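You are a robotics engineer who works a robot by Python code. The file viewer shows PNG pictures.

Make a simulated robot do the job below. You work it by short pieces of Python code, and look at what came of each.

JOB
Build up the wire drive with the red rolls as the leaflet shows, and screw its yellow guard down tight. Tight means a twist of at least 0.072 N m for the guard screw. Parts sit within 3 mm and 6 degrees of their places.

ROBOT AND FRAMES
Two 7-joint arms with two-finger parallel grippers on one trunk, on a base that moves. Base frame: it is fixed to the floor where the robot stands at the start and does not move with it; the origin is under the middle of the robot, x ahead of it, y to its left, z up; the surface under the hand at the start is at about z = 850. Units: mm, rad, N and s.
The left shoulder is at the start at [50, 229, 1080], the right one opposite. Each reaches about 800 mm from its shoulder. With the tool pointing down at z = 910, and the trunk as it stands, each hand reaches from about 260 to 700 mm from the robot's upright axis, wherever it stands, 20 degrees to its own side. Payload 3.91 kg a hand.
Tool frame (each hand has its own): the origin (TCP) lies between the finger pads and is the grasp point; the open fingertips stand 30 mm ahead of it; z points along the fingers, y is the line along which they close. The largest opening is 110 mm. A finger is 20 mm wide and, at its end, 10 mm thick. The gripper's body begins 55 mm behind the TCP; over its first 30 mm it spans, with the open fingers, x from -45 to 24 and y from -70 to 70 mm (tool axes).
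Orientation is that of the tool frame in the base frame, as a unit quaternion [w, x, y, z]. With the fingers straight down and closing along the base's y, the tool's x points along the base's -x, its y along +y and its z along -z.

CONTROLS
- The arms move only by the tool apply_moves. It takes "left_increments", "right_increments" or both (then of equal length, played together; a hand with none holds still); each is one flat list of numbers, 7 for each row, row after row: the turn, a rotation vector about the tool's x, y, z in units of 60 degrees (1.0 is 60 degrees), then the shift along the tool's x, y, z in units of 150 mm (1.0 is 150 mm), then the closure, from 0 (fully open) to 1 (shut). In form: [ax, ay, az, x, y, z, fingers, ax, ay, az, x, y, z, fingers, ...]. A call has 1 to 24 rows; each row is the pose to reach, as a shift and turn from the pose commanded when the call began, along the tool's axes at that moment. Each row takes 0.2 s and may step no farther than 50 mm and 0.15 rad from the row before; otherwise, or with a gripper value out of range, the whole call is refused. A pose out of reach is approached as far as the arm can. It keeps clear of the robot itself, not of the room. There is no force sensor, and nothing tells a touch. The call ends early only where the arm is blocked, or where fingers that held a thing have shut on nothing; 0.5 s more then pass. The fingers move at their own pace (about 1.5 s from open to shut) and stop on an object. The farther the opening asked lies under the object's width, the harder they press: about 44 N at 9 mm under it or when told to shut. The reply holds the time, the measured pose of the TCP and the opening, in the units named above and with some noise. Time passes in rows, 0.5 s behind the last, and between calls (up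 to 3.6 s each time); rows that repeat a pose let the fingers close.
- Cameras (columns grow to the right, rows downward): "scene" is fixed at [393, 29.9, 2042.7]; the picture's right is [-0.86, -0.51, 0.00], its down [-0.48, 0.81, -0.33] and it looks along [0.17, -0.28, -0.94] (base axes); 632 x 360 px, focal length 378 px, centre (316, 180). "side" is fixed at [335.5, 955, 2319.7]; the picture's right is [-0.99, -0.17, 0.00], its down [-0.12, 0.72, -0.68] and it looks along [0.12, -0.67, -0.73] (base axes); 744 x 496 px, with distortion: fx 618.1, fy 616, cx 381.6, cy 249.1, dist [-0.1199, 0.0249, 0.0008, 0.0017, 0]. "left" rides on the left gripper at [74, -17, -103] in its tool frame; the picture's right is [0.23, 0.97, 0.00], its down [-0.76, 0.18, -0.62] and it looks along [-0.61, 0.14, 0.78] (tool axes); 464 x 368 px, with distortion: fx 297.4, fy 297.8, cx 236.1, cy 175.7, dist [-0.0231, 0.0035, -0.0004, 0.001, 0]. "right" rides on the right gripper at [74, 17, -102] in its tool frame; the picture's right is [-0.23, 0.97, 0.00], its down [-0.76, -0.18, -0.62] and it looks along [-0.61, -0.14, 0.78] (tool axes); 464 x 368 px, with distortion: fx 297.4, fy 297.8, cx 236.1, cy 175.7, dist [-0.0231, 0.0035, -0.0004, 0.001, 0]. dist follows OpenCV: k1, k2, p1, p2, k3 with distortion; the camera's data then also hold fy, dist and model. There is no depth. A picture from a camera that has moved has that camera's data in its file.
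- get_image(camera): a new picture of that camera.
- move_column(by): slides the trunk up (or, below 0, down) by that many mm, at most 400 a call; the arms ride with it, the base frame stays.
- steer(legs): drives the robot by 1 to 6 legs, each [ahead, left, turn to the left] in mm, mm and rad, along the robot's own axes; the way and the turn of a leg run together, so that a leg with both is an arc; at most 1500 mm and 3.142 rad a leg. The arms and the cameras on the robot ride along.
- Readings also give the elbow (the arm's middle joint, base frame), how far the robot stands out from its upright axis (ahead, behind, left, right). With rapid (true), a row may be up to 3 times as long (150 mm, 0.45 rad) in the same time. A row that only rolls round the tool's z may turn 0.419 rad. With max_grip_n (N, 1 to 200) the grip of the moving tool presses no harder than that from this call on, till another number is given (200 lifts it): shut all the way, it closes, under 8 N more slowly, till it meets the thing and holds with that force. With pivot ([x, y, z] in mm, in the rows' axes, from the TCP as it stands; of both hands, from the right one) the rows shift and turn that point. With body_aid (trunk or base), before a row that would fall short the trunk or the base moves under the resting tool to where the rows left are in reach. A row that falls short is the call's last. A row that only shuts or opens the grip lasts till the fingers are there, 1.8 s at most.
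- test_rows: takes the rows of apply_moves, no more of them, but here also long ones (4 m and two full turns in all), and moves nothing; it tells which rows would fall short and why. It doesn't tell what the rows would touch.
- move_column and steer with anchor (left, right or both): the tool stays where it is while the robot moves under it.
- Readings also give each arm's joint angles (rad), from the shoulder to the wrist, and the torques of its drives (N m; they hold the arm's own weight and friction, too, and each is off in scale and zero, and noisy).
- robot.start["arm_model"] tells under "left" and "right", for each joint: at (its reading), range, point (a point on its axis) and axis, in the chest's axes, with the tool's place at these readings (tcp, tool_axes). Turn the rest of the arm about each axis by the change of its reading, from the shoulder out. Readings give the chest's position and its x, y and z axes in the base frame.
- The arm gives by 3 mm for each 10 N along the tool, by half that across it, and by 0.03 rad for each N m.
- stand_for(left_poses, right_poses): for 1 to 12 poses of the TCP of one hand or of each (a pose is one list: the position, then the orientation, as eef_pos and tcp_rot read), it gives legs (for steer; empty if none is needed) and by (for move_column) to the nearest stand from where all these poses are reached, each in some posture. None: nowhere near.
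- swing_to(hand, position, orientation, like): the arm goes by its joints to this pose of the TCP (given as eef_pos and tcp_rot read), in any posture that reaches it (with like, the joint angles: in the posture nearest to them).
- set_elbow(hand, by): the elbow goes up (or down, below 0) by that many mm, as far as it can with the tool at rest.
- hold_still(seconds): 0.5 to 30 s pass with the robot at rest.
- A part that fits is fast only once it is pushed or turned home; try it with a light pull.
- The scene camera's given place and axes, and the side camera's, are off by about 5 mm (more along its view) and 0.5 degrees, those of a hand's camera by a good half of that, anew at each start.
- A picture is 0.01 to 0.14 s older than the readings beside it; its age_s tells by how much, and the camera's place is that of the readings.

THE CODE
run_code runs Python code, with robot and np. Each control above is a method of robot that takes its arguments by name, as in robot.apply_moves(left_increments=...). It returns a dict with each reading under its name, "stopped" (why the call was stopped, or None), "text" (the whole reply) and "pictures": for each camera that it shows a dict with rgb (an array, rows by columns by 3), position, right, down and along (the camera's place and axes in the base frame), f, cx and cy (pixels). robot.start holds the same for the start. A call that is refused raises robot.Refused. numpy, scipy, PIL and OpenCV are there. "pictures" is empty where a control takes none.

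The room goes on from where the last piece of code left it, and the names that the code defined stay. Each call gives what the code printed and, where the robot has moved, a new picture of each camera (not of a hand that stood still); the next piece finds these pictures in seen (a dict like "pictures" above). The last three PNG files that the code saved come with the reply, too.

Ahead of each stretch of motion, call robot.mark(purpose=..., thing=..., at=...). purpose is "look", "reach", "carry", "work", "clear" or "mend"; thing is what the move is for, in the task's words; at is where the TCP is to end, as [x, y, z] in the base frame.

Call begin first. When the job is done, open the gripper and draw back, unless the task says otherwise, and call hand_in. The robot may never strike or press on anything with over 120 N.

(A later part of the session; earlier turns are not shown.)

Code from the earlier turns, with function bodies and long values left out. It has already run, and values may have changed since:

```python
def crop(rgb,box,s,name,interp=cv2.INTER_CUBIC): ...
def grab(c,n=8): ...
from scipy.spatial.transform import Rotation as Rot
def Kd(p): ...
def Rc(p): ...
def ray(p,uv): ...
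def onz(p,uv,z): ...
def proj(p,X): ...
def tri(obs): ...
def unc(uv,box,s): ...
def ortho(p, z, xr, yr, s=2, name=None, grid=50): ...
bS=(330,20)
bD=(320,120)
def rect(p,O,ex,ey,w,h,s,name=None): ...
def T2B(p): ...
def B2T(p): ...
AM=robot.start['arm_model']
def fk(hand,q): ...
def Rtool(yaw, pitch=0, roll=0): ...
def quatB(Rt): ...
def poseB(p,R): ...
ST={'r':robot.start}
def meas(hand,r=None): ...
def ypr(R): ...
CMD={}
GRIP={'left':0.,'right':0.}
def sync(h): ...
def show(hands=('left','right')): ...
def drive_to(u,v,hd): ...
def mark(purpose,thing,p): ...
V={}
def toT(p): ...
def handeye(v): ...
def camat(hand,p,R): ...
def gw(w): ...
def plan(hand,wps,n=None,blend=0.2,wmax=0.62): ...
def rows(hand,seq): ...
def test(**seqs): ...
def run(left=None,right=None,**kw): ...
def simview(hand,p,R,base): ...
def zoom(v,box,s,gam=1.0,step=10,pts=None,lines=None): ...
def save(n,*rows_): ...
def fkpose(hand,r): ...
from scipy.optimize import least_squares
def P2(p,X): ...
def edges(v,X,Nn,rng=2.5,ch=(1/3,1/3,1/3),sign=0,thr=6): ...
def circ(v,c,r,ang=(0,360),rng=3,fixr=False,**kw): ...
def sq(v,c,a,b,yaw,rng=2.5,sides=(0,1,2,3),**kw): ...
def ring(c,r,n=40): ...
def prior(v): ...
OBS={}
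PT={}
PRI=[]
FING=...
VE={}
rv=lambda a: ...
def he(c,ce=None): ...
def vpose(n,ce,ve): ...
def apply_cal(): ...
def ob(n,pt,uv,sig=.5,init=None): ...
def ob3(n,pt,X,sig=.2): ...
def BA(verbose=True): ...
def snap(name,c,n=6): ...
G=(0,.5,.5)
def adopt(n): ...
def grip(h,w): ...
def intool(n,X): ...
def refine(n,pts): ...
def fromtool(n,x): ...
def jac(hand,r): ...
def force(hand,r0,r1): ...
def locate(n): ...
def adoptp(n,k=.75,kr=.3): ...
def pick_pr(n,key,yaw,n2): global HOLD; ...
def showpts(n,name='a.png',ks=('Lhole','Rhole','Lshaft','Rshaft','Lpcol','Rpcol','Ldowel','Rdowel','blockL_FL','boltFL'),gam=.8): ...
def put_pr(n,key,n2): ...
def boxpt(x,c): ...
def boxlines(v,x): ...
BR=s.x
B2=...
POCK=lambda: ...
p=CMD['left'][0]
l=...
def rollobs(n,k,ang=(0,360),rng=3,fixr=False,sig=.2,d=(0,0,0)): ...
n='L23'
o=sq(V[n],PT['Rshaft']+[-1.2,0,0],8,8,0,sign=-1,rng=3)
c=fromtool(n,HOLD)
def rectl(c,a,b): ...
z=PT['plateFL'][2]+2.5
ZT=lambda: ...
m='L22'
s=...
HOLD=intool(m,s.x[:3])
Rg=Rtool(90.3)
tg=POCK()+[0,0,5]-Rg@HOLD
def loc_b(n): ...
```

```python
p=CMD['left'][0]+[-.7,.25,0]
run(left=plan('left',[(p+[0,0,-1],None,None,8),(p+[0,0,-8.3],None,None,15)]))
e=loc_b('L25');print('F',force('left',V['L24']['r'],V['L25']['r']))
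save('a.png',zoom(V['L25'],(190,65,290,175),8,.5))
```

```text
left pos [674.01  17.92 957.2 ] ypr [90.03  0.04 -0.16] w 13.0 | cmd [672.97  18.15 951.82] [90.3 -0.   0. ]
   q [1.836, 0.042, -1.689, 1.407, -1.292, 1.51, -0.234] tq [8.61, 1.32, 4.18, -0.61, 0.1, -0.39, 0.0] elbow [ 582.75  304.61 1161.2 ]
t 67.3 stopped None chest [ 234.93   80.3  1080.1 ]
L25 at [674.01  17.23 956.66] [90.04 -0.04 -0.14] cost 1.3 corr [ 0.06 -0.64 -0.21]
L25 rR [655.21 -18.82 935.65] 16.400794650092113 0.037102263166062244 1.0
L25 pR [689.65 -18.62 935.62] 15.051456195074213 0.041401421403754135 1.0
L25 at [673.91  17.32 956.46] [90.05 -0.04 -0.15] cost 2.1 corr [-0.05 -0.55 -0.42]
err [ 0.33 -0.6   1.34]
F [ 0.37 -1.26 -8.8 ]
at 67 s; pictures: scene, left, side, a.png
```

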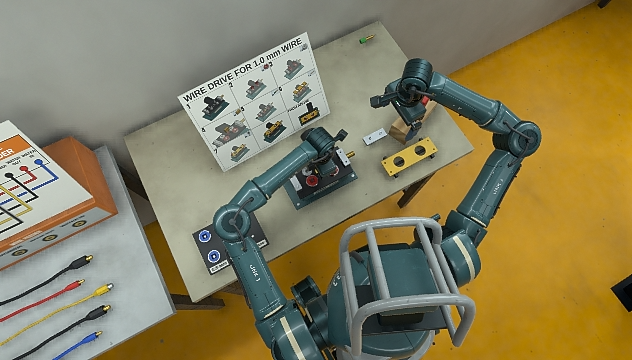

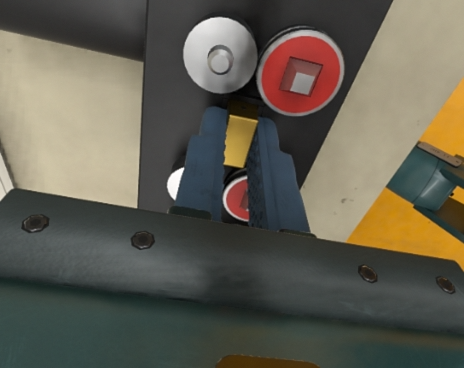

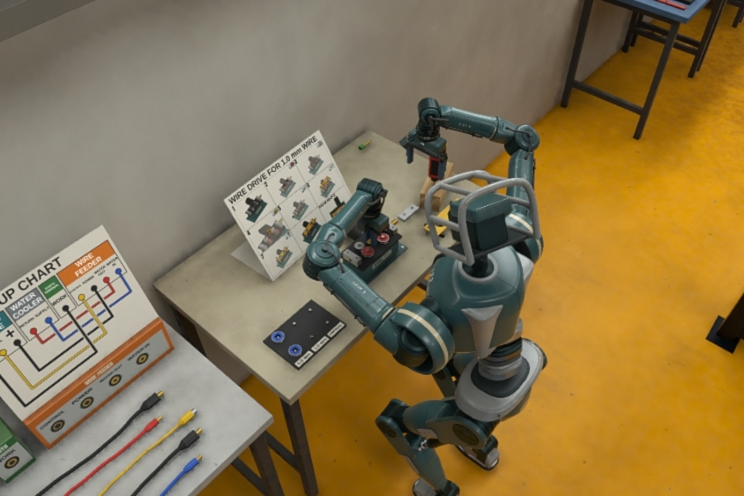

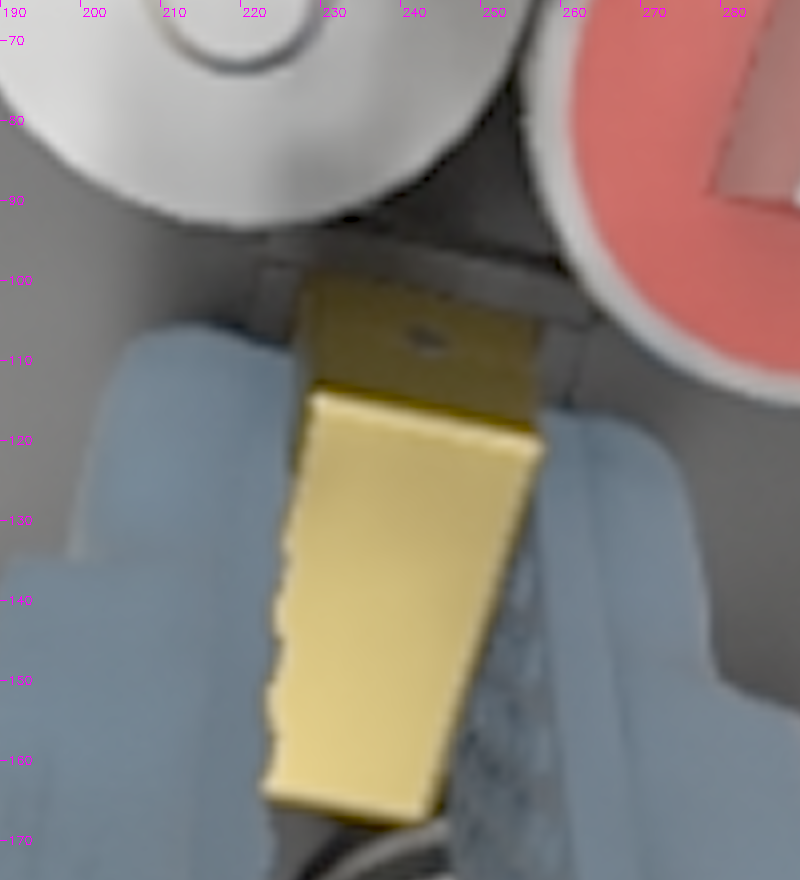

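```python
p=CMD['left'][0].copy();p[2]=955.7
mark('clear','brass middle guide',(590,290,1050))
run(left=[(p,CMD['left'][1],GRIP['left']),(p,CMD['left'][1],gw(26))])
snap('L26','left')
run(left=plan('left',[((p[0],p[1],1000),None,None,70),((660,60,1030),Rtool(80),40,180),((590,290,1050),Rtool(20),60,200)],wmax=.7))
snap('S2','scene');snap('D2','side')
for m in('S1','S2','D1','D2'): print(m,{k:P2(V[m],PT[k])[0].round(1) for k in('Lhole','Rhole','rR','rL','pR','blue1','blue2')})
ks=('Lhole','Rhole','rR','rL','pR','blue1','blue2','boltFL')
save('a.png',[zoom(V['S2'],(278,140,363,215),8,pts=[P2(V['S2'],PT[k])[0] for k in ks]),zoom(V['D2'],(328,220,413,295),8,pts=[P2(V['D2'],PT[k])[0] for k in ks])],[zoom(V['S2'],(350,25,390,52),17),zoom(V['D0'],(345,132,385,159),17)])
save('b.png',zoom(V['D2'],(350,170,620,496),4,step=20))
```

```text
left pos [671.86  17.23 955.9 ] ypr [90.03  0.04 -0.16] w 26.0 | cmd [672.97  18.15 955.7 ] [90.3 -0.   0. ]
   q [1.836, 0.04, -1.691, 1.407, -1.292, 1.508, -0.23] tq [11.74, 2.84, 6.51, -0.94, 0.22, -0.14, 0.03] elbow [ 584.33  303.34 1159.2 ]
t 68.0 stopped None chest [ 235.2    80.23 1079.8 ]
left pos [ 589.75  288.53 1050.  ] ypr [20.15  0.03 -0.34] w 60.9 | cmd [ 590.  290. 1050.] [20. -0.  0.]
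   q [1.913, 0.941, -1.401, 2.07, -1.169, 1.848, -1.59] tq [8.64, -1.25, 5.63, -1.86, 0.24, 0.01, 0.09] elbow [ 465.65  545.71 1147.1 ]
t 71.6 stopped None chest [ 235.26   80.14 1080.2 ]
S1 {'Lhole': array([291.6, 176.6]), 'Rhole': array([345.1, 161.4]), 'rR': array([331.6, 169.6]), 'rL': array([311.2, 180.3]), 'pR': array([326.2, 160.6]), 'blue1': array([213.5, 255.8]), 'blue2': array([204.4, 235.9])}
S2 {'Lhole': array([291.6, 176.6]), 'Rhole': array([345.1, 161.4]), 'rR': array([331.6, 169.6]), 'rL': array([311.2, 180.3]), 'pR': array([326.2, 160.6]), 'blue1': array([213.5, 255.8]), 'blue2': array([204.4, 235.9])}
D1 {'Lhole': array([348.5, 253.7]), 'Rhole': array([393.5, 228.6]), 'rR': array([383.8, 239. ]), 'rL': array([368.5, 252.3]), 'pR': array([375.3, 233.9]), 'blue1': array([295.8, 351.2]), 'blue2': array([278.5, 337.7])}
D2 {'Lhole': array([348.5, 253.7]), 'Rhole': array([393.5, 228.6]), 'rR': array([383.8, 239. ]), 'rL': array([368.5, 252.3]), 'pR': array([375.3, 233.9]), 'blue1': array([295.8, 351.2]), 'blue2': array([278.5, 337.7])}
at 72 s; pictures: scene, left, side, a.png, b.png
```

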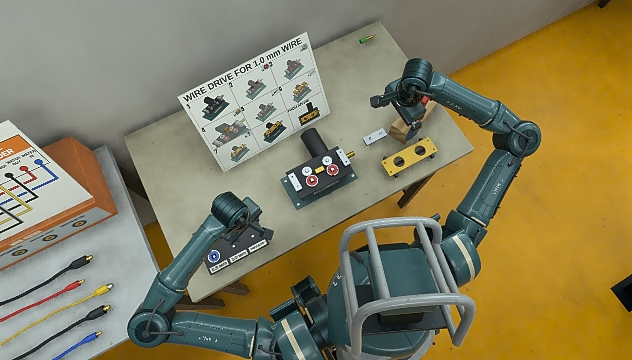

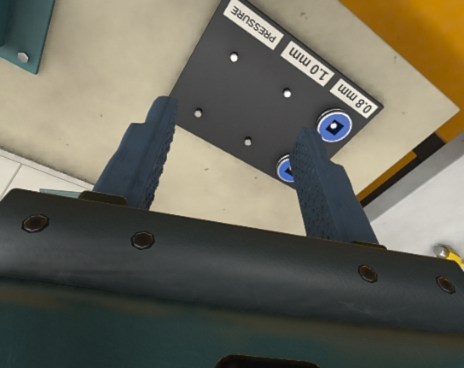

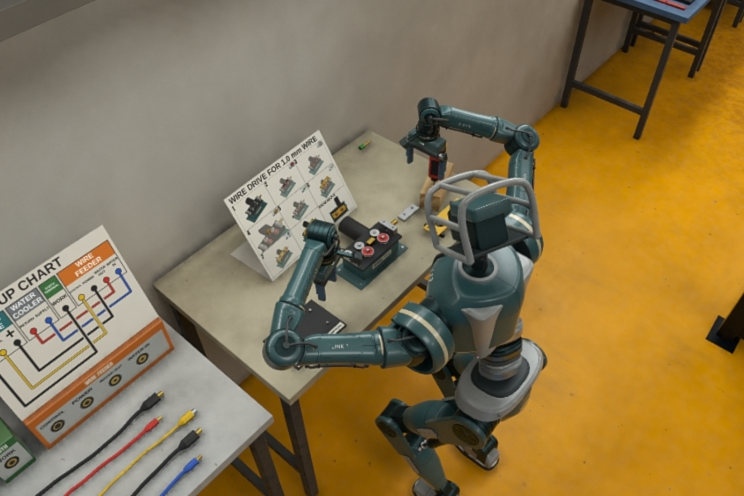

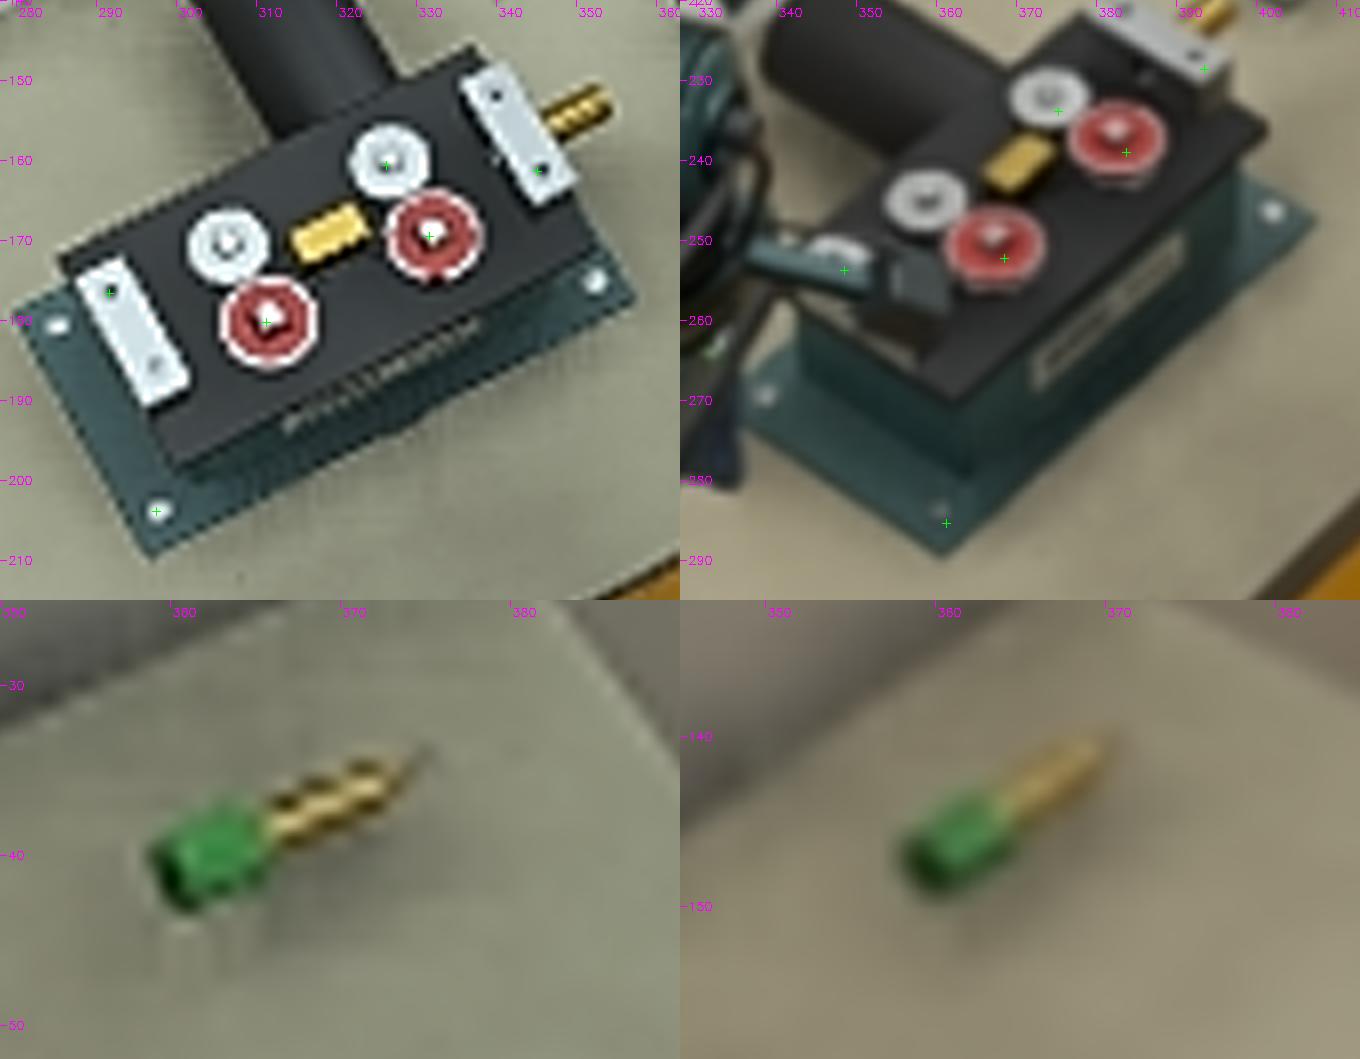

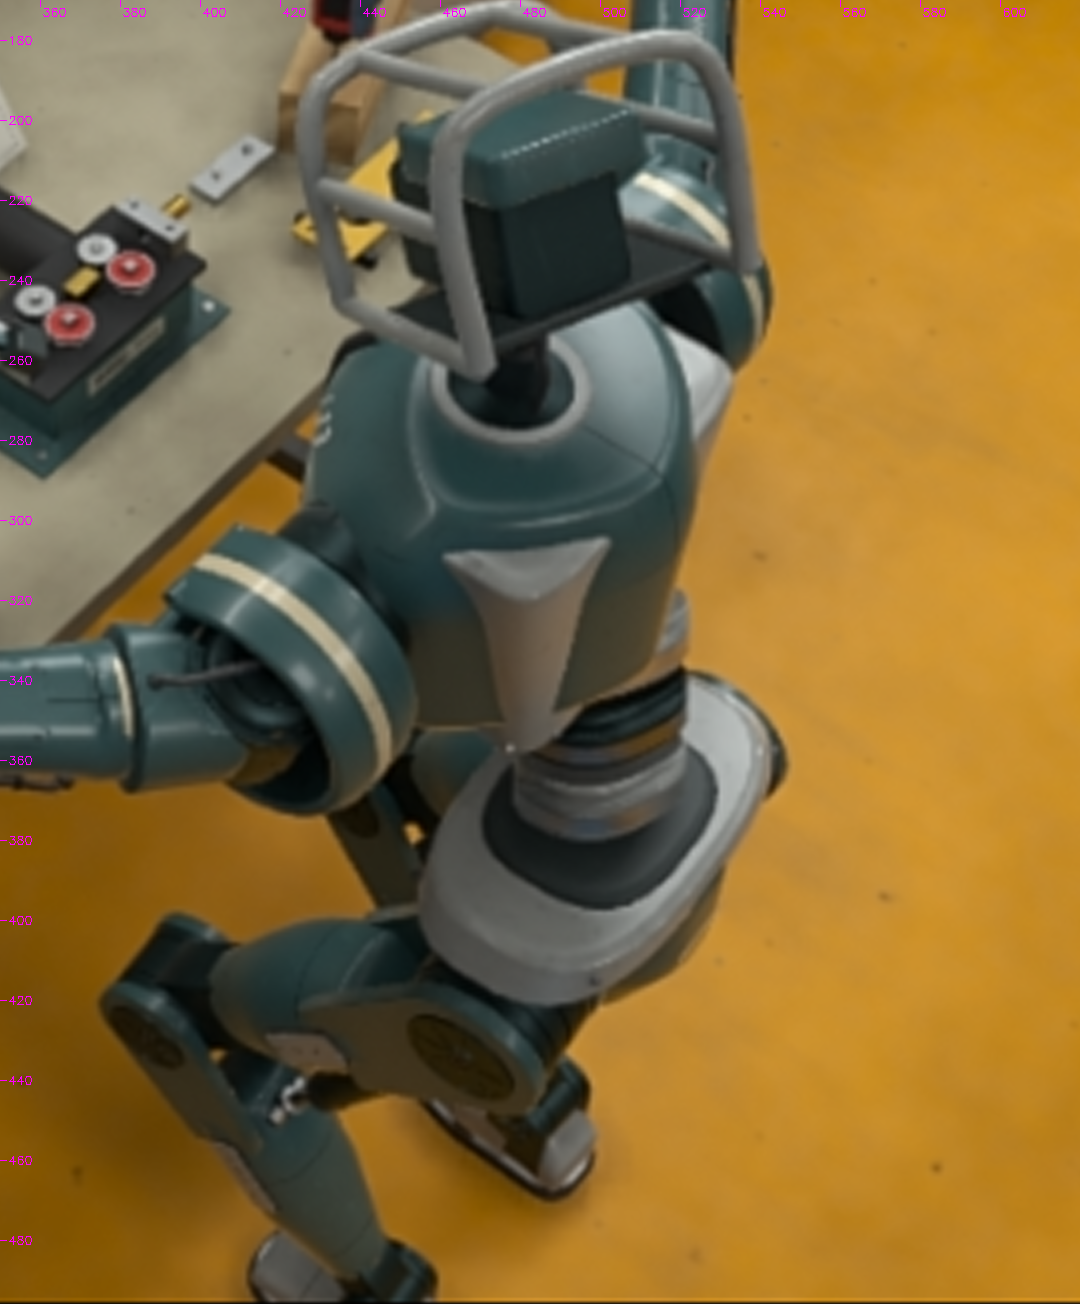

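```python
for k,uv in dict(Lhole=(291.9,176.3),Rhole=(345.8,161.1),rR=(332.2,169.4),rL=(311.5,180.2),pR=(326.7,160.3),boltFL=(297.8,203.9)).items(): ob('S2',k,uv,.3)
for k,uv in dict(Rhole=(392.4,226.9),rR=(382.6,237.3),rL=(367.3,250.7),pR=(374.2,232.1),boltFL=(360.6,283.7)).items(): ob('D2',k,uv,.3)
for k in('blue1','blue2'):
    o=circ(V['D0'],onz(V['D0'],P2(V['D0'],PT[k])[0]+[-.9,-1.5],PT[k][2]),16.3,ch=(1,0,-1),sign=1,rng=1.5,fixr=True,thr=2);print(o);ob3('D0',k,o[0],.3)
for k,a,b in [('ghead',(197,124),(250,160)),('tcorner',(297,3),(305,62)),('redtop',(558,447),(702,177)),('yeltop',(635,360),(738,124)),('gwinR',(541,782),(808,538))]:
    ob('S0',k,unc(a,bS,6),.5);ob('D0',k,unc(b,bD,6),.5)
ob('S0','gtip',(375,34),.5);ob('D0','gtip',(370.8,139.9),.5)
# guard holes and screws
for k,a,b,c in [('gFL',(503,92),(968,495),(700,675)),('gBL',(598,66),(919,424),(647,645)),('gFR',(637,468),(1311,313),None),('gBR',(711,453),(1263,244),None)]:
    ob('R3',k,np.array(a)/3,.4);ob('S1',k,unc(b,(270,110),8),.4)
    if c: ob('D0',k,unc(c,bD,6),.4)
ob('R3','gwinR',(649/3,380/3),.4)
ob('R1','scrA',unc((308,110),(80,0),4),.7);ob('R1','scrB',unc((159,152),(80,0),4),.7);ob('R3','scrB',(898/3,120/3),.7);ob('L5','scrA',(65/3,206/3),.7)
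BA(['ghead','gtip','tcorner','redtop','yeltop','gFL','gBL','gFR','gBR','scrA','scrB'])
print('wall',[onz(V['S0'],uv,0) for uv in((450,73),(585,7))],[onz(V['D0'],uv,0) for uv in((495,156),(555,100))])
print('front edge',[onz(V['S0'],uv,850) for uv in((194,301),(472,148))])
print([onz(V['S0'],uv,858) for uv in((360.2,41.3),(365.2,38.7),(375,34))])
qq=np.array(AM['right']['at']);
for q4 in(.04,.3,.6,1.): qq[3]=q4;P=fk('right',qq)[2];print(q4,np.linalg.norm(P[5]-P[1]))
```

```text
(array([608.63, 420.45, 869.52]), 16.3, np.float64(0.249267289134405), np.float64(1.0))
(array([678.53, 420.7 , 869.51]), 16.3, np.float64(0.37032098892769305), np.float64(1.0))
cost 119.7 dof 290 bad {}
left [ 0.05 -0.51 -0.6  -0.11 -0.02  0.39] [0.26 0.2  0.43 0.06 0.09 0.05]
right [ 2.19 -1.79 -0.6   0.11  0.2  -0.16] [0.38 0.43 0.47 0.12 0.12 0.1 ]
scene [ 0.69 -2.53 -6.45  0.02 -0.49  0.03] [4.22 4.01 2.19 0.18 0.21 0.1 ]
side [-3.44 -1.16 -1.19 -0.1  -0.04  0.04] [4.69 4.1  5.54 0.15 0.18 0.1 ]
finger [ 9.69 30.01  0.8 ]
gBL [ 613.14 -197.9   870.7 ] [0.62 0.83 2.09]
gBR [ 613.72 -368.24  870.06] [0.84 2.73 4.07]
gFL [ 577.24 -198.    870.77] [0.66 0.81 1.92]
gFR [ 577.66 -368.09  870.39] [0.96 2.41 3.54]
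ghead [1073.92 -386.6   862.44] [6.93 6.61 9.27]
gtip [1080.4  -447.93  854.23] [ 7.47  7.55 10.  ]
redtop [ 692.82 -334.02 1073.95] [3.12 4.44 5.79]
scrA [ 714.04 -200.46  871.73] [1.01 1.36 2.67]
scrB [ 715.99 -243.9   860.78] [ 1.91  4.23 11.79]
tcorner [1128.63 -497.93  851.69] [ 8.69  8.78 11.07]
yeltop [ 724.97 -411.01 1049.46] [3.55 5.29 6.46]
wall [array([ 1148.54, -1194.39,     0.  ]), array([ 1144.73, -2298.79,     0.  ])] [array([ 1162.33, -1651.59,     0.  ]), array([ 1186.27, -2426.96,     0.  ])]
front edge [array([511.64, 529.93, 850.  ]), array([ 521.57, -496.06,  850.  ])]
[array([1075.91, -379.38,  858.  ]), array([1077.15, -402.  ,  858.  ]), array([1078.04, -445.76,  858.  ])]
0.04 610.7027778120469
0.3 609.1505964493743
0.6 594.5993641726843
1.0 554.5319974137115
at 72 s; pictures: none, as the robot has not moved
```

```python
def toolbox(v,T,xs,ys,z): p,R=T;return P2(v,[p+R@np.array([x,y,z]) for x,y in((xs[0],ys[0]),(xs[1],ys[0]),(xs[1],ys[1]),(xs[0],ys[1]),(xs[0],ys[0]))])
ims=[]
for m,T in(('S0',V['R0']['T']),('S1',V['R1']['T']),('S2',V['R3']['T']),('D0',V['R0']['T']),('D1',V['R1']['T']),('D2',V['R3']['T'])):
    c=P2(V[m],T[0]+[0,0,90])[0].astype(int)
    ims.append(zoom(V[m],(c[0]-45,c[1]-50,c[0]+45,c[1]+50),5,.6,0,lines=[toolbox(V[m],T,(-45,24),(-70,70),-70)]))
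save('a.png',ims[:3],ims[3:])
c=camat('right',(0,0,0),np.eye(3));print(onz(c,(22,263),-55),onz(c,(463,190),-55))
for m,vs in(('S0',np.arange(-1230,-2250,-30.)),('D0',np.arange(-1640,-2300,-30.)),('D2',np.arange(-1640,-1760,-10.))):
    X=np.array([(1155,v,0) for v in vs]);e,ok=edges(V[m],X,np.tile([1.,0,0],(len(X),1)),7,ch=(1,0,-1))
    print(m,np.array([onz(V[m],q,0)[0] for q in e[ok]]).round(0))
save('b.png',[zoom(V['S0'],(420,0,620,110),3.5),zoom(V['D0'],(460,60,600,200),4)],[zoom(V['S0'],(90,110,200,240),4),zoom(V['D0'],(140,250,290,420),3)])
```

```text
[ 22.24 -57.87 -55.  ] [ 23.3   54.01 -55.  ]
S0 [1148. 1148. 1148. 1148. 1148. 1148. 1148. 1149. 1149. 1149. 1149. 1149. 1150. 1150. 1150. 1150. 1150. 1150. 1150. 1150. 1150. 1151. 1150. 1151. 1151. 1150.
 1151. 1151. 1152. 1152. 1152. 1152. 1153. 1153.]
D0 [1152. 1152. 1152. 1152. 1152. 1153. 1152. 1152. 1153. 1153. 1153. 1153. 1154. 1154. 1154. 1155. 1154. 1155. 1156. 1155. 1156. 1155.]
D2 [1152. 1152. 1152. 1151. 1152. 1151. 1152. 1152. 1153. 1155. 1137. 1144.]
at 72 s; pictures: a.png, b.png
```

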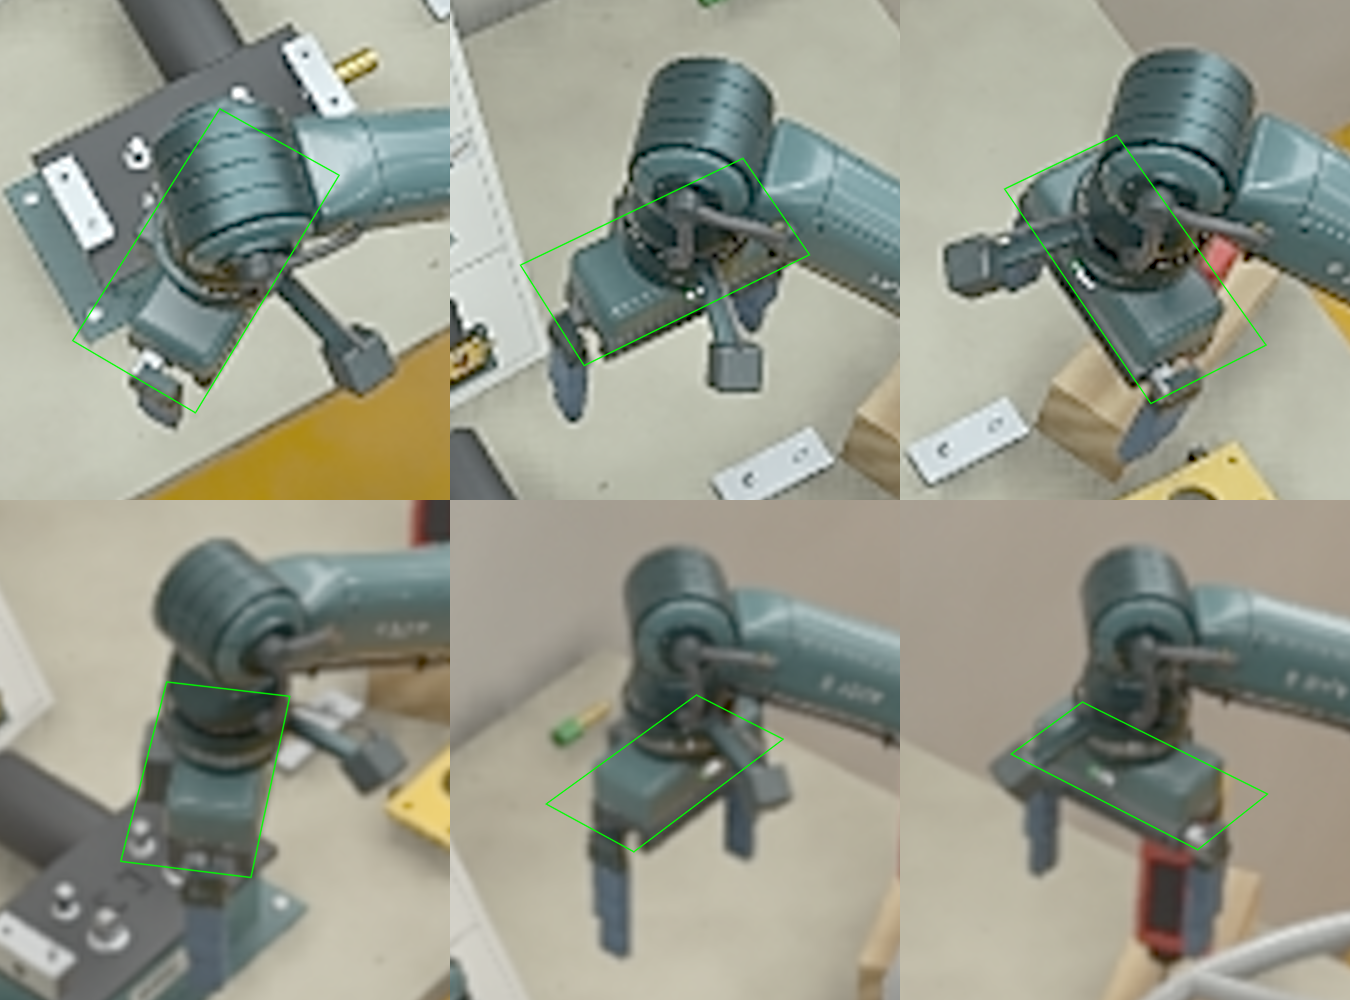

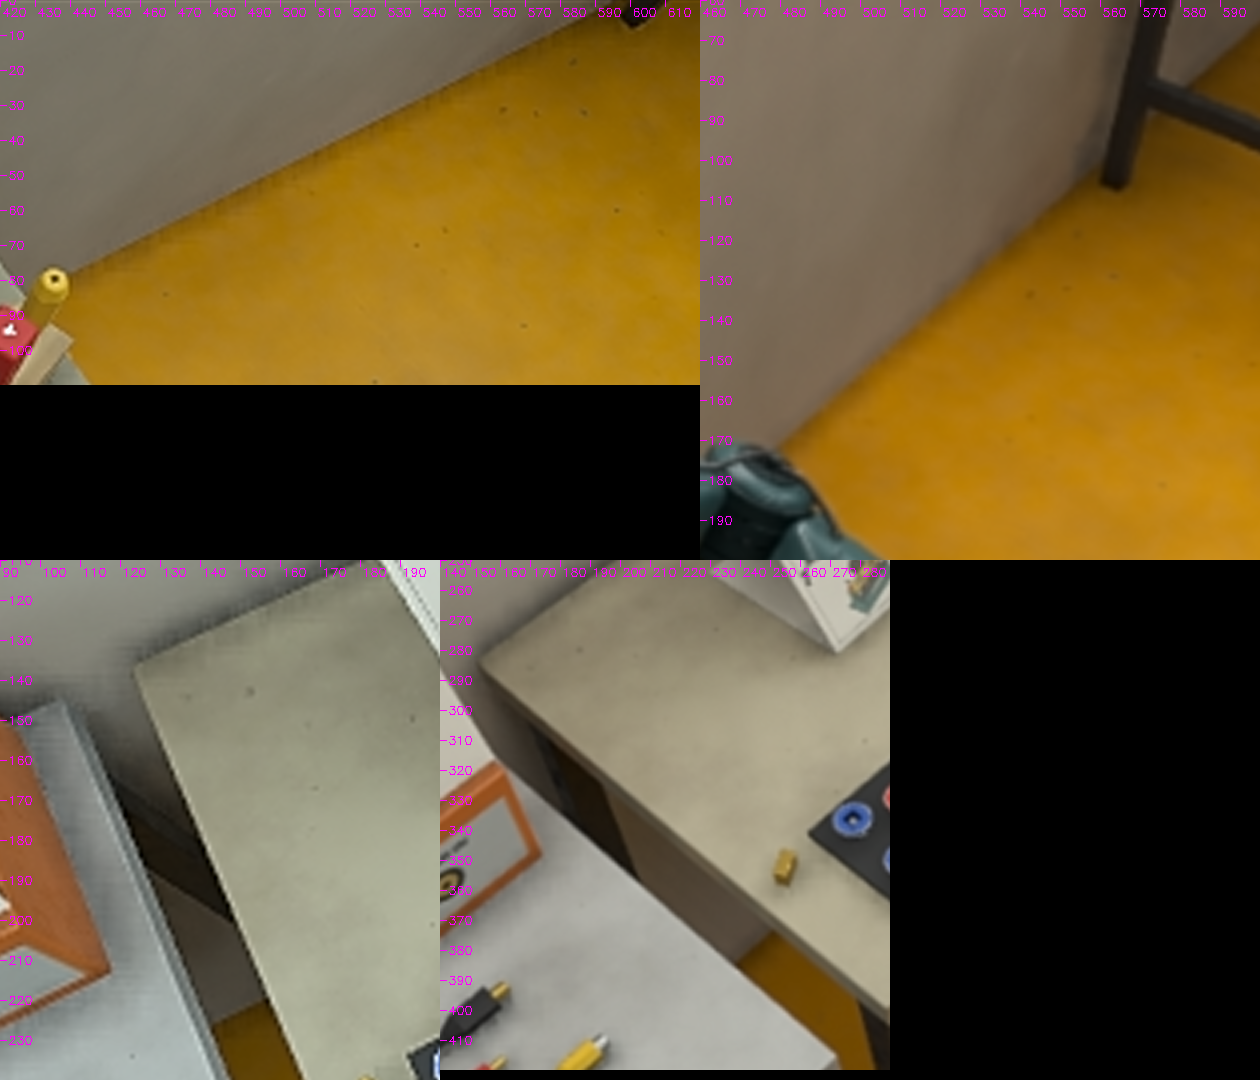

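```python
mark('reach','green inlet guide',(1073,-388,884))
r=robot.move_column(by=150);ST['r']=r;sync('left');sync('right');show()
r=drive_to(375,-150,30);show();print(r['text'])
```

```text
left pos [ 588.91  288.38 1200.5 ] ypr [20.26  0.13 -0.22] w 60.9 | cmd [ 588.91  288.38 1200.5 ] [20.26  0.13 -0.22]
   q [1.909, 0.942, -1.403, 2.072, -1.171, 1.847, -1.59] tq [8.72, -1.29, 5.99, -1.98, 0.31, 0.07, 0.01] elbow [ 468.12  548.81 1301.8 ]
right pos [ 649.48 -215.17 1263.9 ] ypr [-90.12   0.14  -0.21] w 110.0 | cmd [ 649.48 -215.17 1263.9 ] [-90.12   0.14  -0.21]
   q [2.285, 0.983, -1.789, 1.707, -1.126, 1.897, -0.81] tq [9.75, -4.07, 5.69, -2.43, -0.01, -0.07, -0.11] elbow [ 431.27 -395.9  1352.3 ]
t 74.0 stopped None chest [ 235.27   79.33 1230.9 ]
left pos [ 576.38  217.21 1201.  ] ypr [45.63  0.08 -0.24] w 60.9 | cmd [ 576.38  217.21 1201.  ] [45.63  0.08 -0.24]
   q [1.911, 0.941, -1.401, 2.072, -1.171, 1.848, -1.59] tq [8.27, -0.89, 5.58, -1.61, 0.26, -0.04, 0.01] elbow [ 358.18  398.05 1302.6 ]
right pos [ 847.5  -212.96 1264.7 ] ypr [-64.73   0.24   0.09] w 110.0 | cmd [ 847.5  -212.96 1264.7 ] [-64.73   0.24   0.09]
   q [2.286, 0.983, -1.787, 1.703, -1.126, 1.899, -0.81] tq [9.06, -3.45, 5.35, -2.07, -0.09, -0.17, -0.07] elbow [ 727.28 -470.77 1348.8 ]
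t 80.7 stopped stopped in leg 1: the robot was blocked (the scanner: something stands in the base's way); the commanded pose is now the measured one chest [ 346.17 -123.7  1231.3 ]
clock: 80.7
left_eef_pos: [606.5, -107.5, 1201.0]
left_tcp_rot: [0.001, -0.13, 0.992, -0.002]
left_width: 60.9
left_joint angles: [1.911, 0.941, -1.401, 2.072, -1.171, 1.848, -1.59]
left_joint torques: [8.27, -0.89, 5.58, -1.61, 0.26, -0.04, 0.01]
left_elbow: [511.2, 159.4, 1302.6]
right_eef_pos: [620.0, -615.8, 1264.7]
right_tcp_rot: [0.002, 0.74, 0.673, -0.001]
right_width: 110.0
right_joint angles: [2.286, 0.983, -1.787, 1.703, -1.126, 1.899, -0.81]
right_joint torques: [9.06, -3.45, 5.35, -2.07, -0.09, -0.17, -0.07]
right_elbow: [385.0, -776.1, 1348.8]
trunk travel left (down, up): [-451.0, 52.0]
robot x, y, heading: [234.6, -283.2, -0.089]
stands out: [483.0, 295.0, 531.0, 543.0]
chest position: [234.5, -283.1, 1231.3]
chest axes: [[0.9963, -0.0862, 0.0], [0.0862, 0.9963, 0.0], [0.0, 0.0, 1.0]]
stopped in leg 1: the robot was blocked (the scanner: something stands in the base's way); the commanded pose is now the measured one
at 81 s; pictures: scene, right, left, side
```

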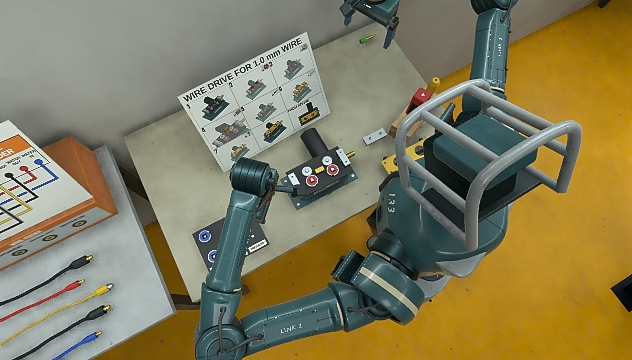

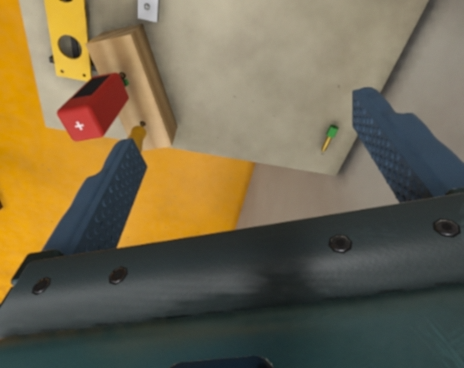

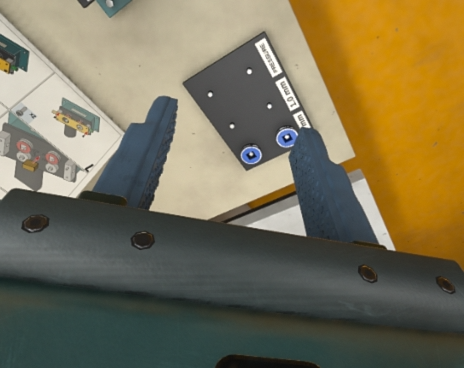

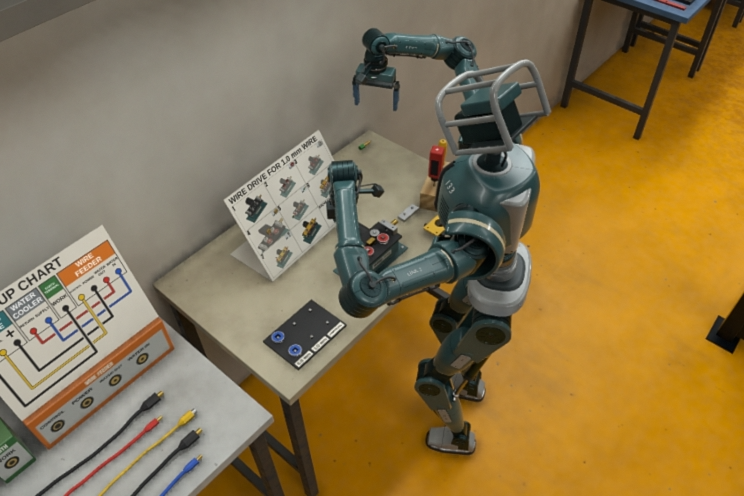

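```python
n='R4';snap(n,'right');snap('S3','scene');snap('D3','side')
ks=('gFR','gBR','gwinR','scrB','redtop','yeltop','ghead','gtip','tcorner')
save('a.png',zoom(V[n],(0,0,464,250),3,.8,pts=[P2(V[n],PT[k])[0] for k in ks]))
save('b.png',[zoom(V[n],(305,115,355,180),10,.8),zoom(V[n],(40,0,190,170),5,.7)])
LEAN=9
Rg=Rtool(-90,0,LEAN);print(Rg[:,2])
for tgz in(930,884):
    l=plan('right',[((1020,-370,1020),Rg,36,200),((1066,-386,tgz),None,None,120)]);test(right=l)
```

```text
[ 0.16  0.   -0.99]
right 15 rows: every row is in reach
right 17 rows: every row is in reach
at 81 s; pictures: scene, side, a.png, b.png
```

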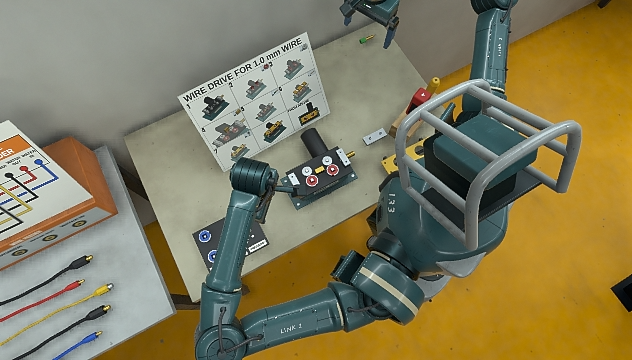

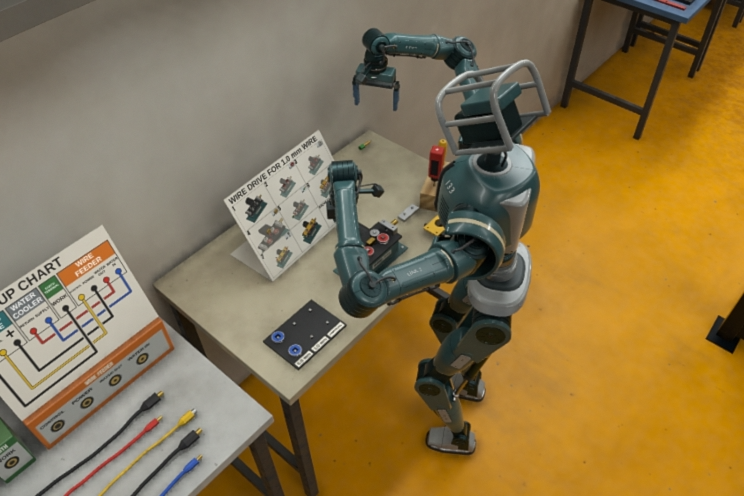

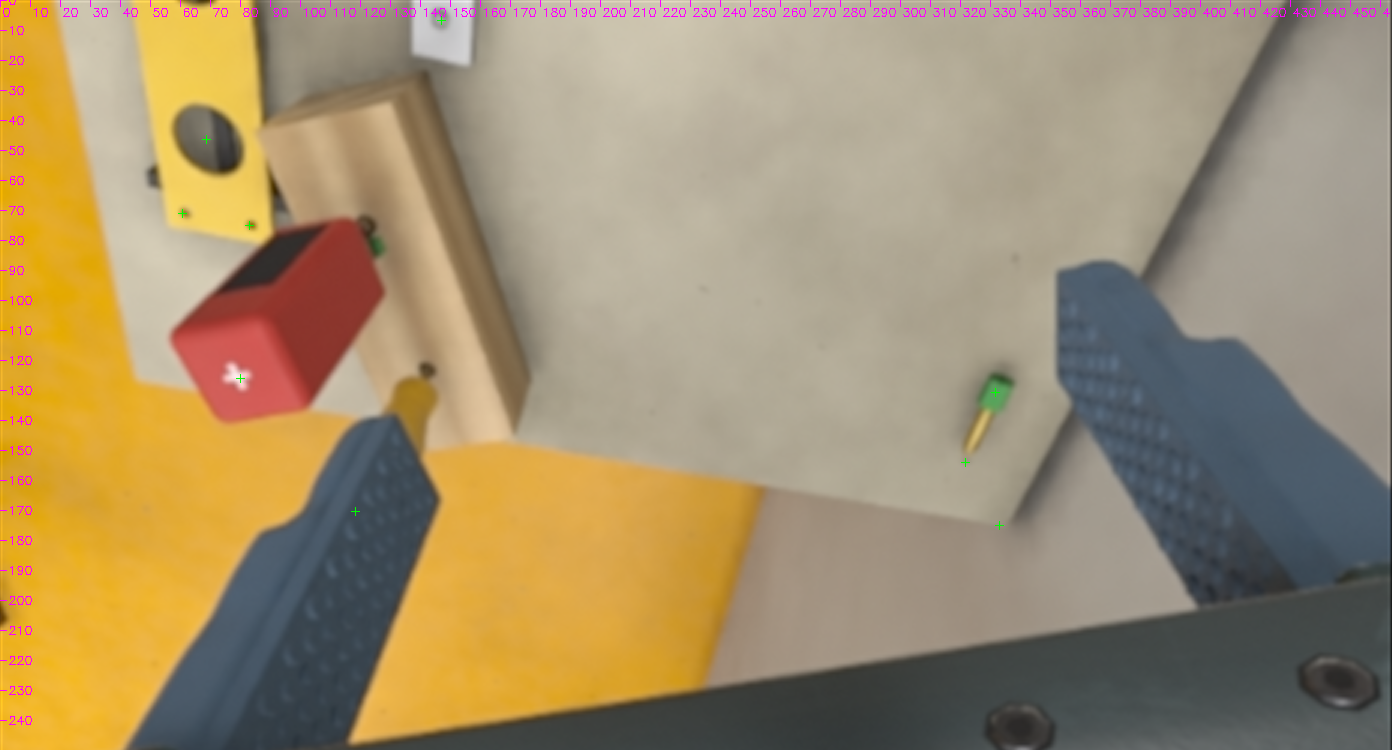

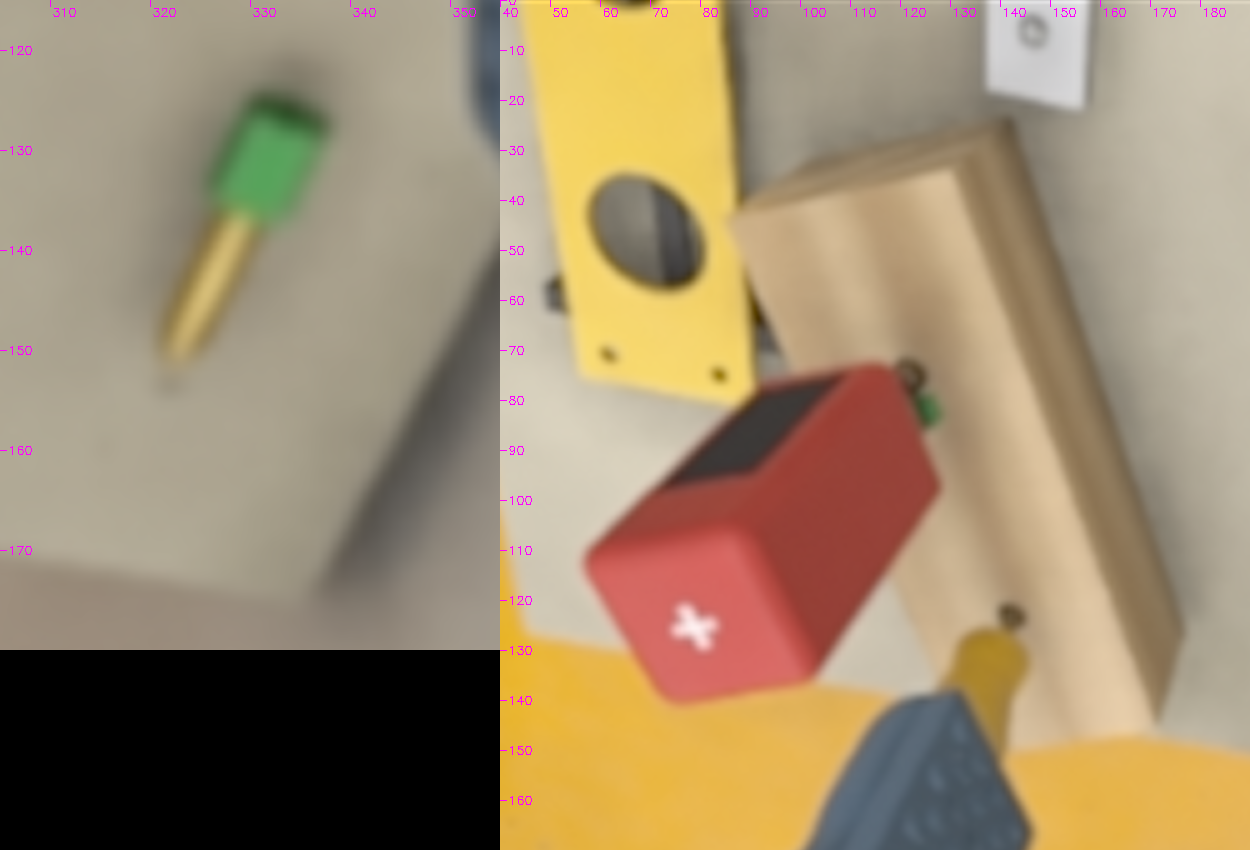

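```python
n='R4'
for k,uv in dict(gFR=(61.5,71),gBR=(83.8,75),gwinR=(69.3,46.4),scrB=(146.6,6.6),redtop=(78.8,125.5),gtip=(322,152.8),tcorner=(336.3,175.2)).items(): ob(n,k,uv,.4)
BA(['gtip','tcorner','redtop','yeltop','gFR','gBR','scrA','scrB'])
print('wall',[onz(V[n],uv,0) for uv in((254.5,163),(234.5,229))],'guide',[onz(V[n],uv,858) for uv in((334,126.2),(330.3,135),(322,152.8))])
mark('reach','green inlet guide',(1073,-388,884))
run(right=plan('right',[((1020,-370,1030),Rtool(-90,0,LEAN),34,200),((1064,-386,935),None,None,110)]))
n='R5';snap(n,'right')
save('a.png',zoom(V[n],(170,40,320,200),7,.8))
```

```text
cost 128.3 dof 304 bad {}
left [ 0.05 -0.5  -0.62 -0.12 -0.02  0.39] [0.26 0.2  0.43 0.06 0.09 0.05]
right [ 2.06 -1.41 -0.56  0.01  0.17 -0.24] [0.36 0.37 0.46 0.1  0.1  0.09]
scene [-0.73 -3.84 -6.97 -0.02 -0.42 -0.02] [3.53 3.51 1.99 0.16 0.18 0.09]
side [-3.85 -3.04  0.87 -0.16 -0.08 -0.02] [4.62 3.84 5.26 0.15 0.18 0.09]
finger [ 9.68 30.01  0.8 ]
gBR [ 613.73 -367.77  870.23] [0.83 1.54 2.34]
gFR [ 577.67 -367.6   870.84] [0.92 1.53 2.31]
gtip [1076.17 -442.51  859.16] [4.38 4.89 7.46]
redtop [ 691.69 -332.1  1076.4 ] [0.8  1.22 1.65]
scrA [ 714.04 -200.67  871.6 ] [1.   1.34 2.66]
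scrB [ 715.22 -242.82  864.75] [0.62 0.94 2.54]
tcorner [1139.39 -504.22  841.38] [6.45 7.02 9.57]
yeltop [ 725.06 -410.52 1049.73] [3.5  5.16 6.37]
wall [array([ 1142.15, -1104.44,     0.  ]), array([ 1144.94, -1682.55,     0.  ])] guide [array([1075.41, -379.11,  858.  ]), array([1076.26, -399.18,  858.  ]), array([1076.45, -442.83,  858.  ])]
right pos [1062.33 -383.6   934.5 ] ypr [-89.91   0.13   9.03] w 35.5 | cmd [1064. -386.  935.] [-90.   0.   9.]
   q [1.581, 1.023, -2.026, 0.97, -1.365, 1.063, -1.199] tq [12.0, 0.77, 4.9, -1.06, -0.26, -0.37, -0.04] elbow [ 760.64 -461.54 1221.3 ]
t 84.2 stopped None chest [ 346.22 -123.79 1231.1 ]
at 84 s; pictures: scene, right, side, a.png
```

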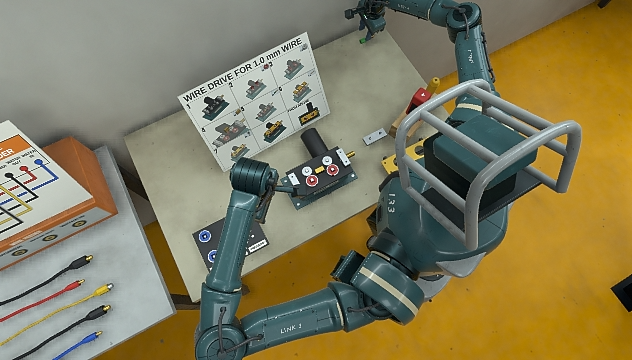

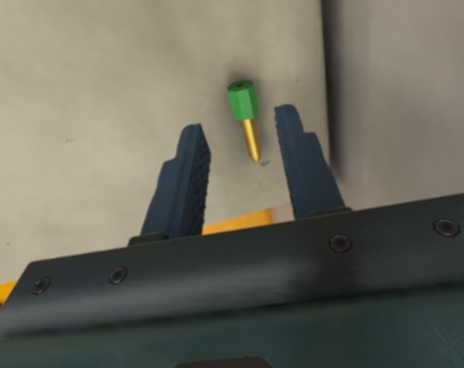

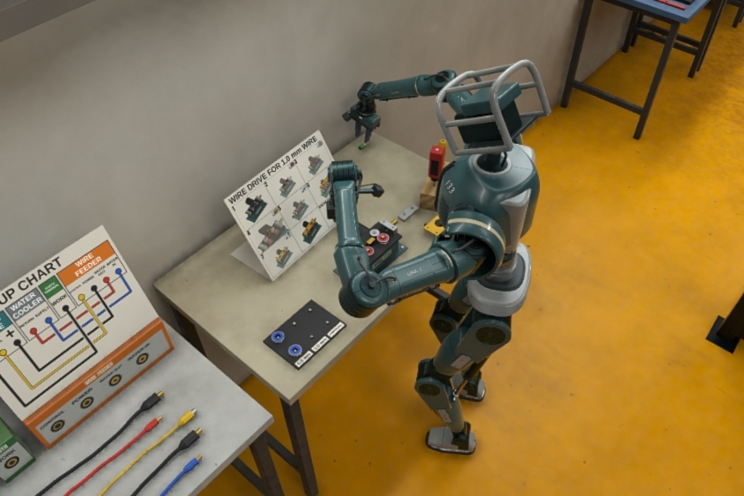

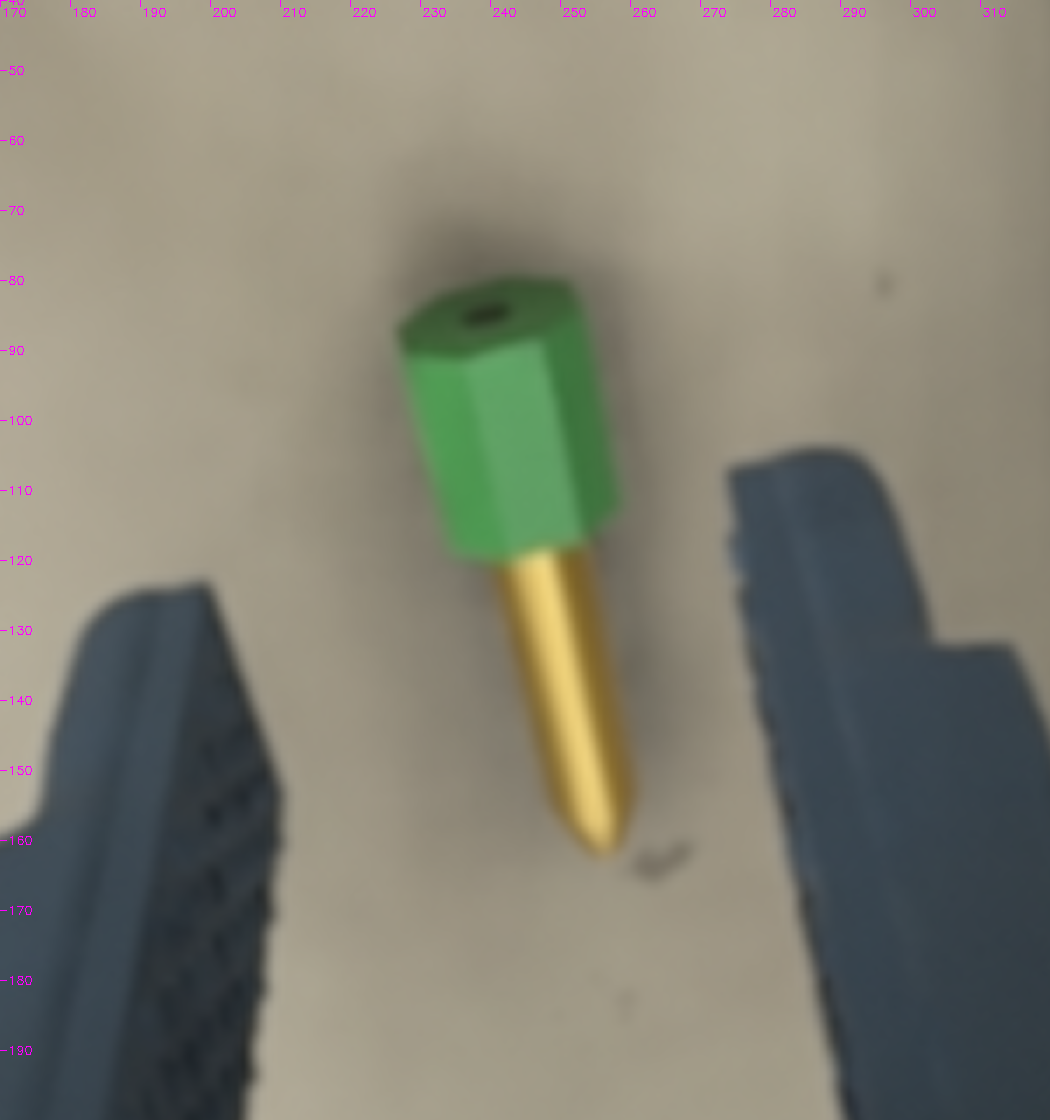

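```python
n='R5'
for m in('S0','D0'): OBS.pop((m,'gtip'))
ob('R4','gtip',(322.6,151),.6);ob(n,'gtip',(256.2,161.3),.6);ob('R4','speck',(321.7,153.3),.5);ob(n,'speck',(264.3,163.2),.7);ob(n,'gback',(239.5,85),.3);ob('R4','gback',(333.9,126.2),.5)
FING+=[('right',35.5,-1,1,(200,122.8)),('right',35.5,-1,-1,(210.8,153.5)),('right',35.5,1,1,(273.5,106.6))]
PRI.append(lambda p:(p['speck'][2]-850)/.5)
BA(['gtip','gback','speck'])
def gpt(x,c): return x[:3]+Rot.from_euler('ZY',x[3:5],degrees=True).as_matrix()@np.array([c[0]*x[6]+c[3]*x[7],c[1]*x[5]/2,c[2]*x[5]/2])
k=.4142
GO=[((0,0,0,0),(239.5,85)),((0,-k,1,0),(236,91.2)),((0,k,1,0),(247.3,88.6)),((1,-k,1,0),(243,120.4)),((1,k,1,0),(253.3,117.6)),((1,0,0,1),(256.2,161.3)),((0,1,k,0),(253.2,84)),((1,1,k,0),(258.6,112)),((0,-1,k,0),(227.8,90)),((0,-1,-k,0),(226.6,86.3)),((0,k,-1,0),(243.8,79.3)),((1,-1,k,0),(234.5,118.8))]
s=least_squares(lambda x:np.r_[np.concatenate([P2(V[n],gpt(x,c))[0]-uv for c,uv in GO]),(gpt(x,(1,0,-1,0))[2]-850)*5],[1075,-379,858,-90,0,17,22,40]);GX=s.x;print(GX,np.abs(s.fun).max(),gpt(GX,(1,0,0,1)))
print(V[n]['T'][0],ypr(V[n]['T'][1]))
```

```text
cost 128.1 dof 311 bad {}
left [ 0.08 -0.51 -0.7  -0.12 -0.02  0.39] [0.25 0.2  0.41 0.06 0.09 0.05]
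right [ 2.18 -1.59 -0.67  0.06  0.19 -0.2 ] [0.31 0.29 0.44 0.09 0.09 0.07]
scene [-2.66 -2.3  -7.31  0.05 -0.33 -0.01] [3.66 3.49 1.99 0.16 0.18 0.09]
side [-3.89 -3.77  1.71 -0.19 -0.09 -0.04] [4.7  3.91 5.35 0.15 0.18 0.09]
finger [ 9.68 29.99  0.84]
gback [1076.25 -379.25  857.22] [0.64 1.42 3.35]
gtip [1074.97 -436.47  861.81] [0.77 2.49 3.46]
speck [1081.58 -449.15  849.95] [0.72 0.94 0.5 ]
[1076.33 -378.94  858.18  -91.19    0.01   16.36   19.93   40.31] 1.057811095205551 [1075.07 -439.16  858.17]
[1062.8  -384.19  934.28] [-89.99   0.2    9.02]
at 84 s; pictures: none, as the robot has not moved
```

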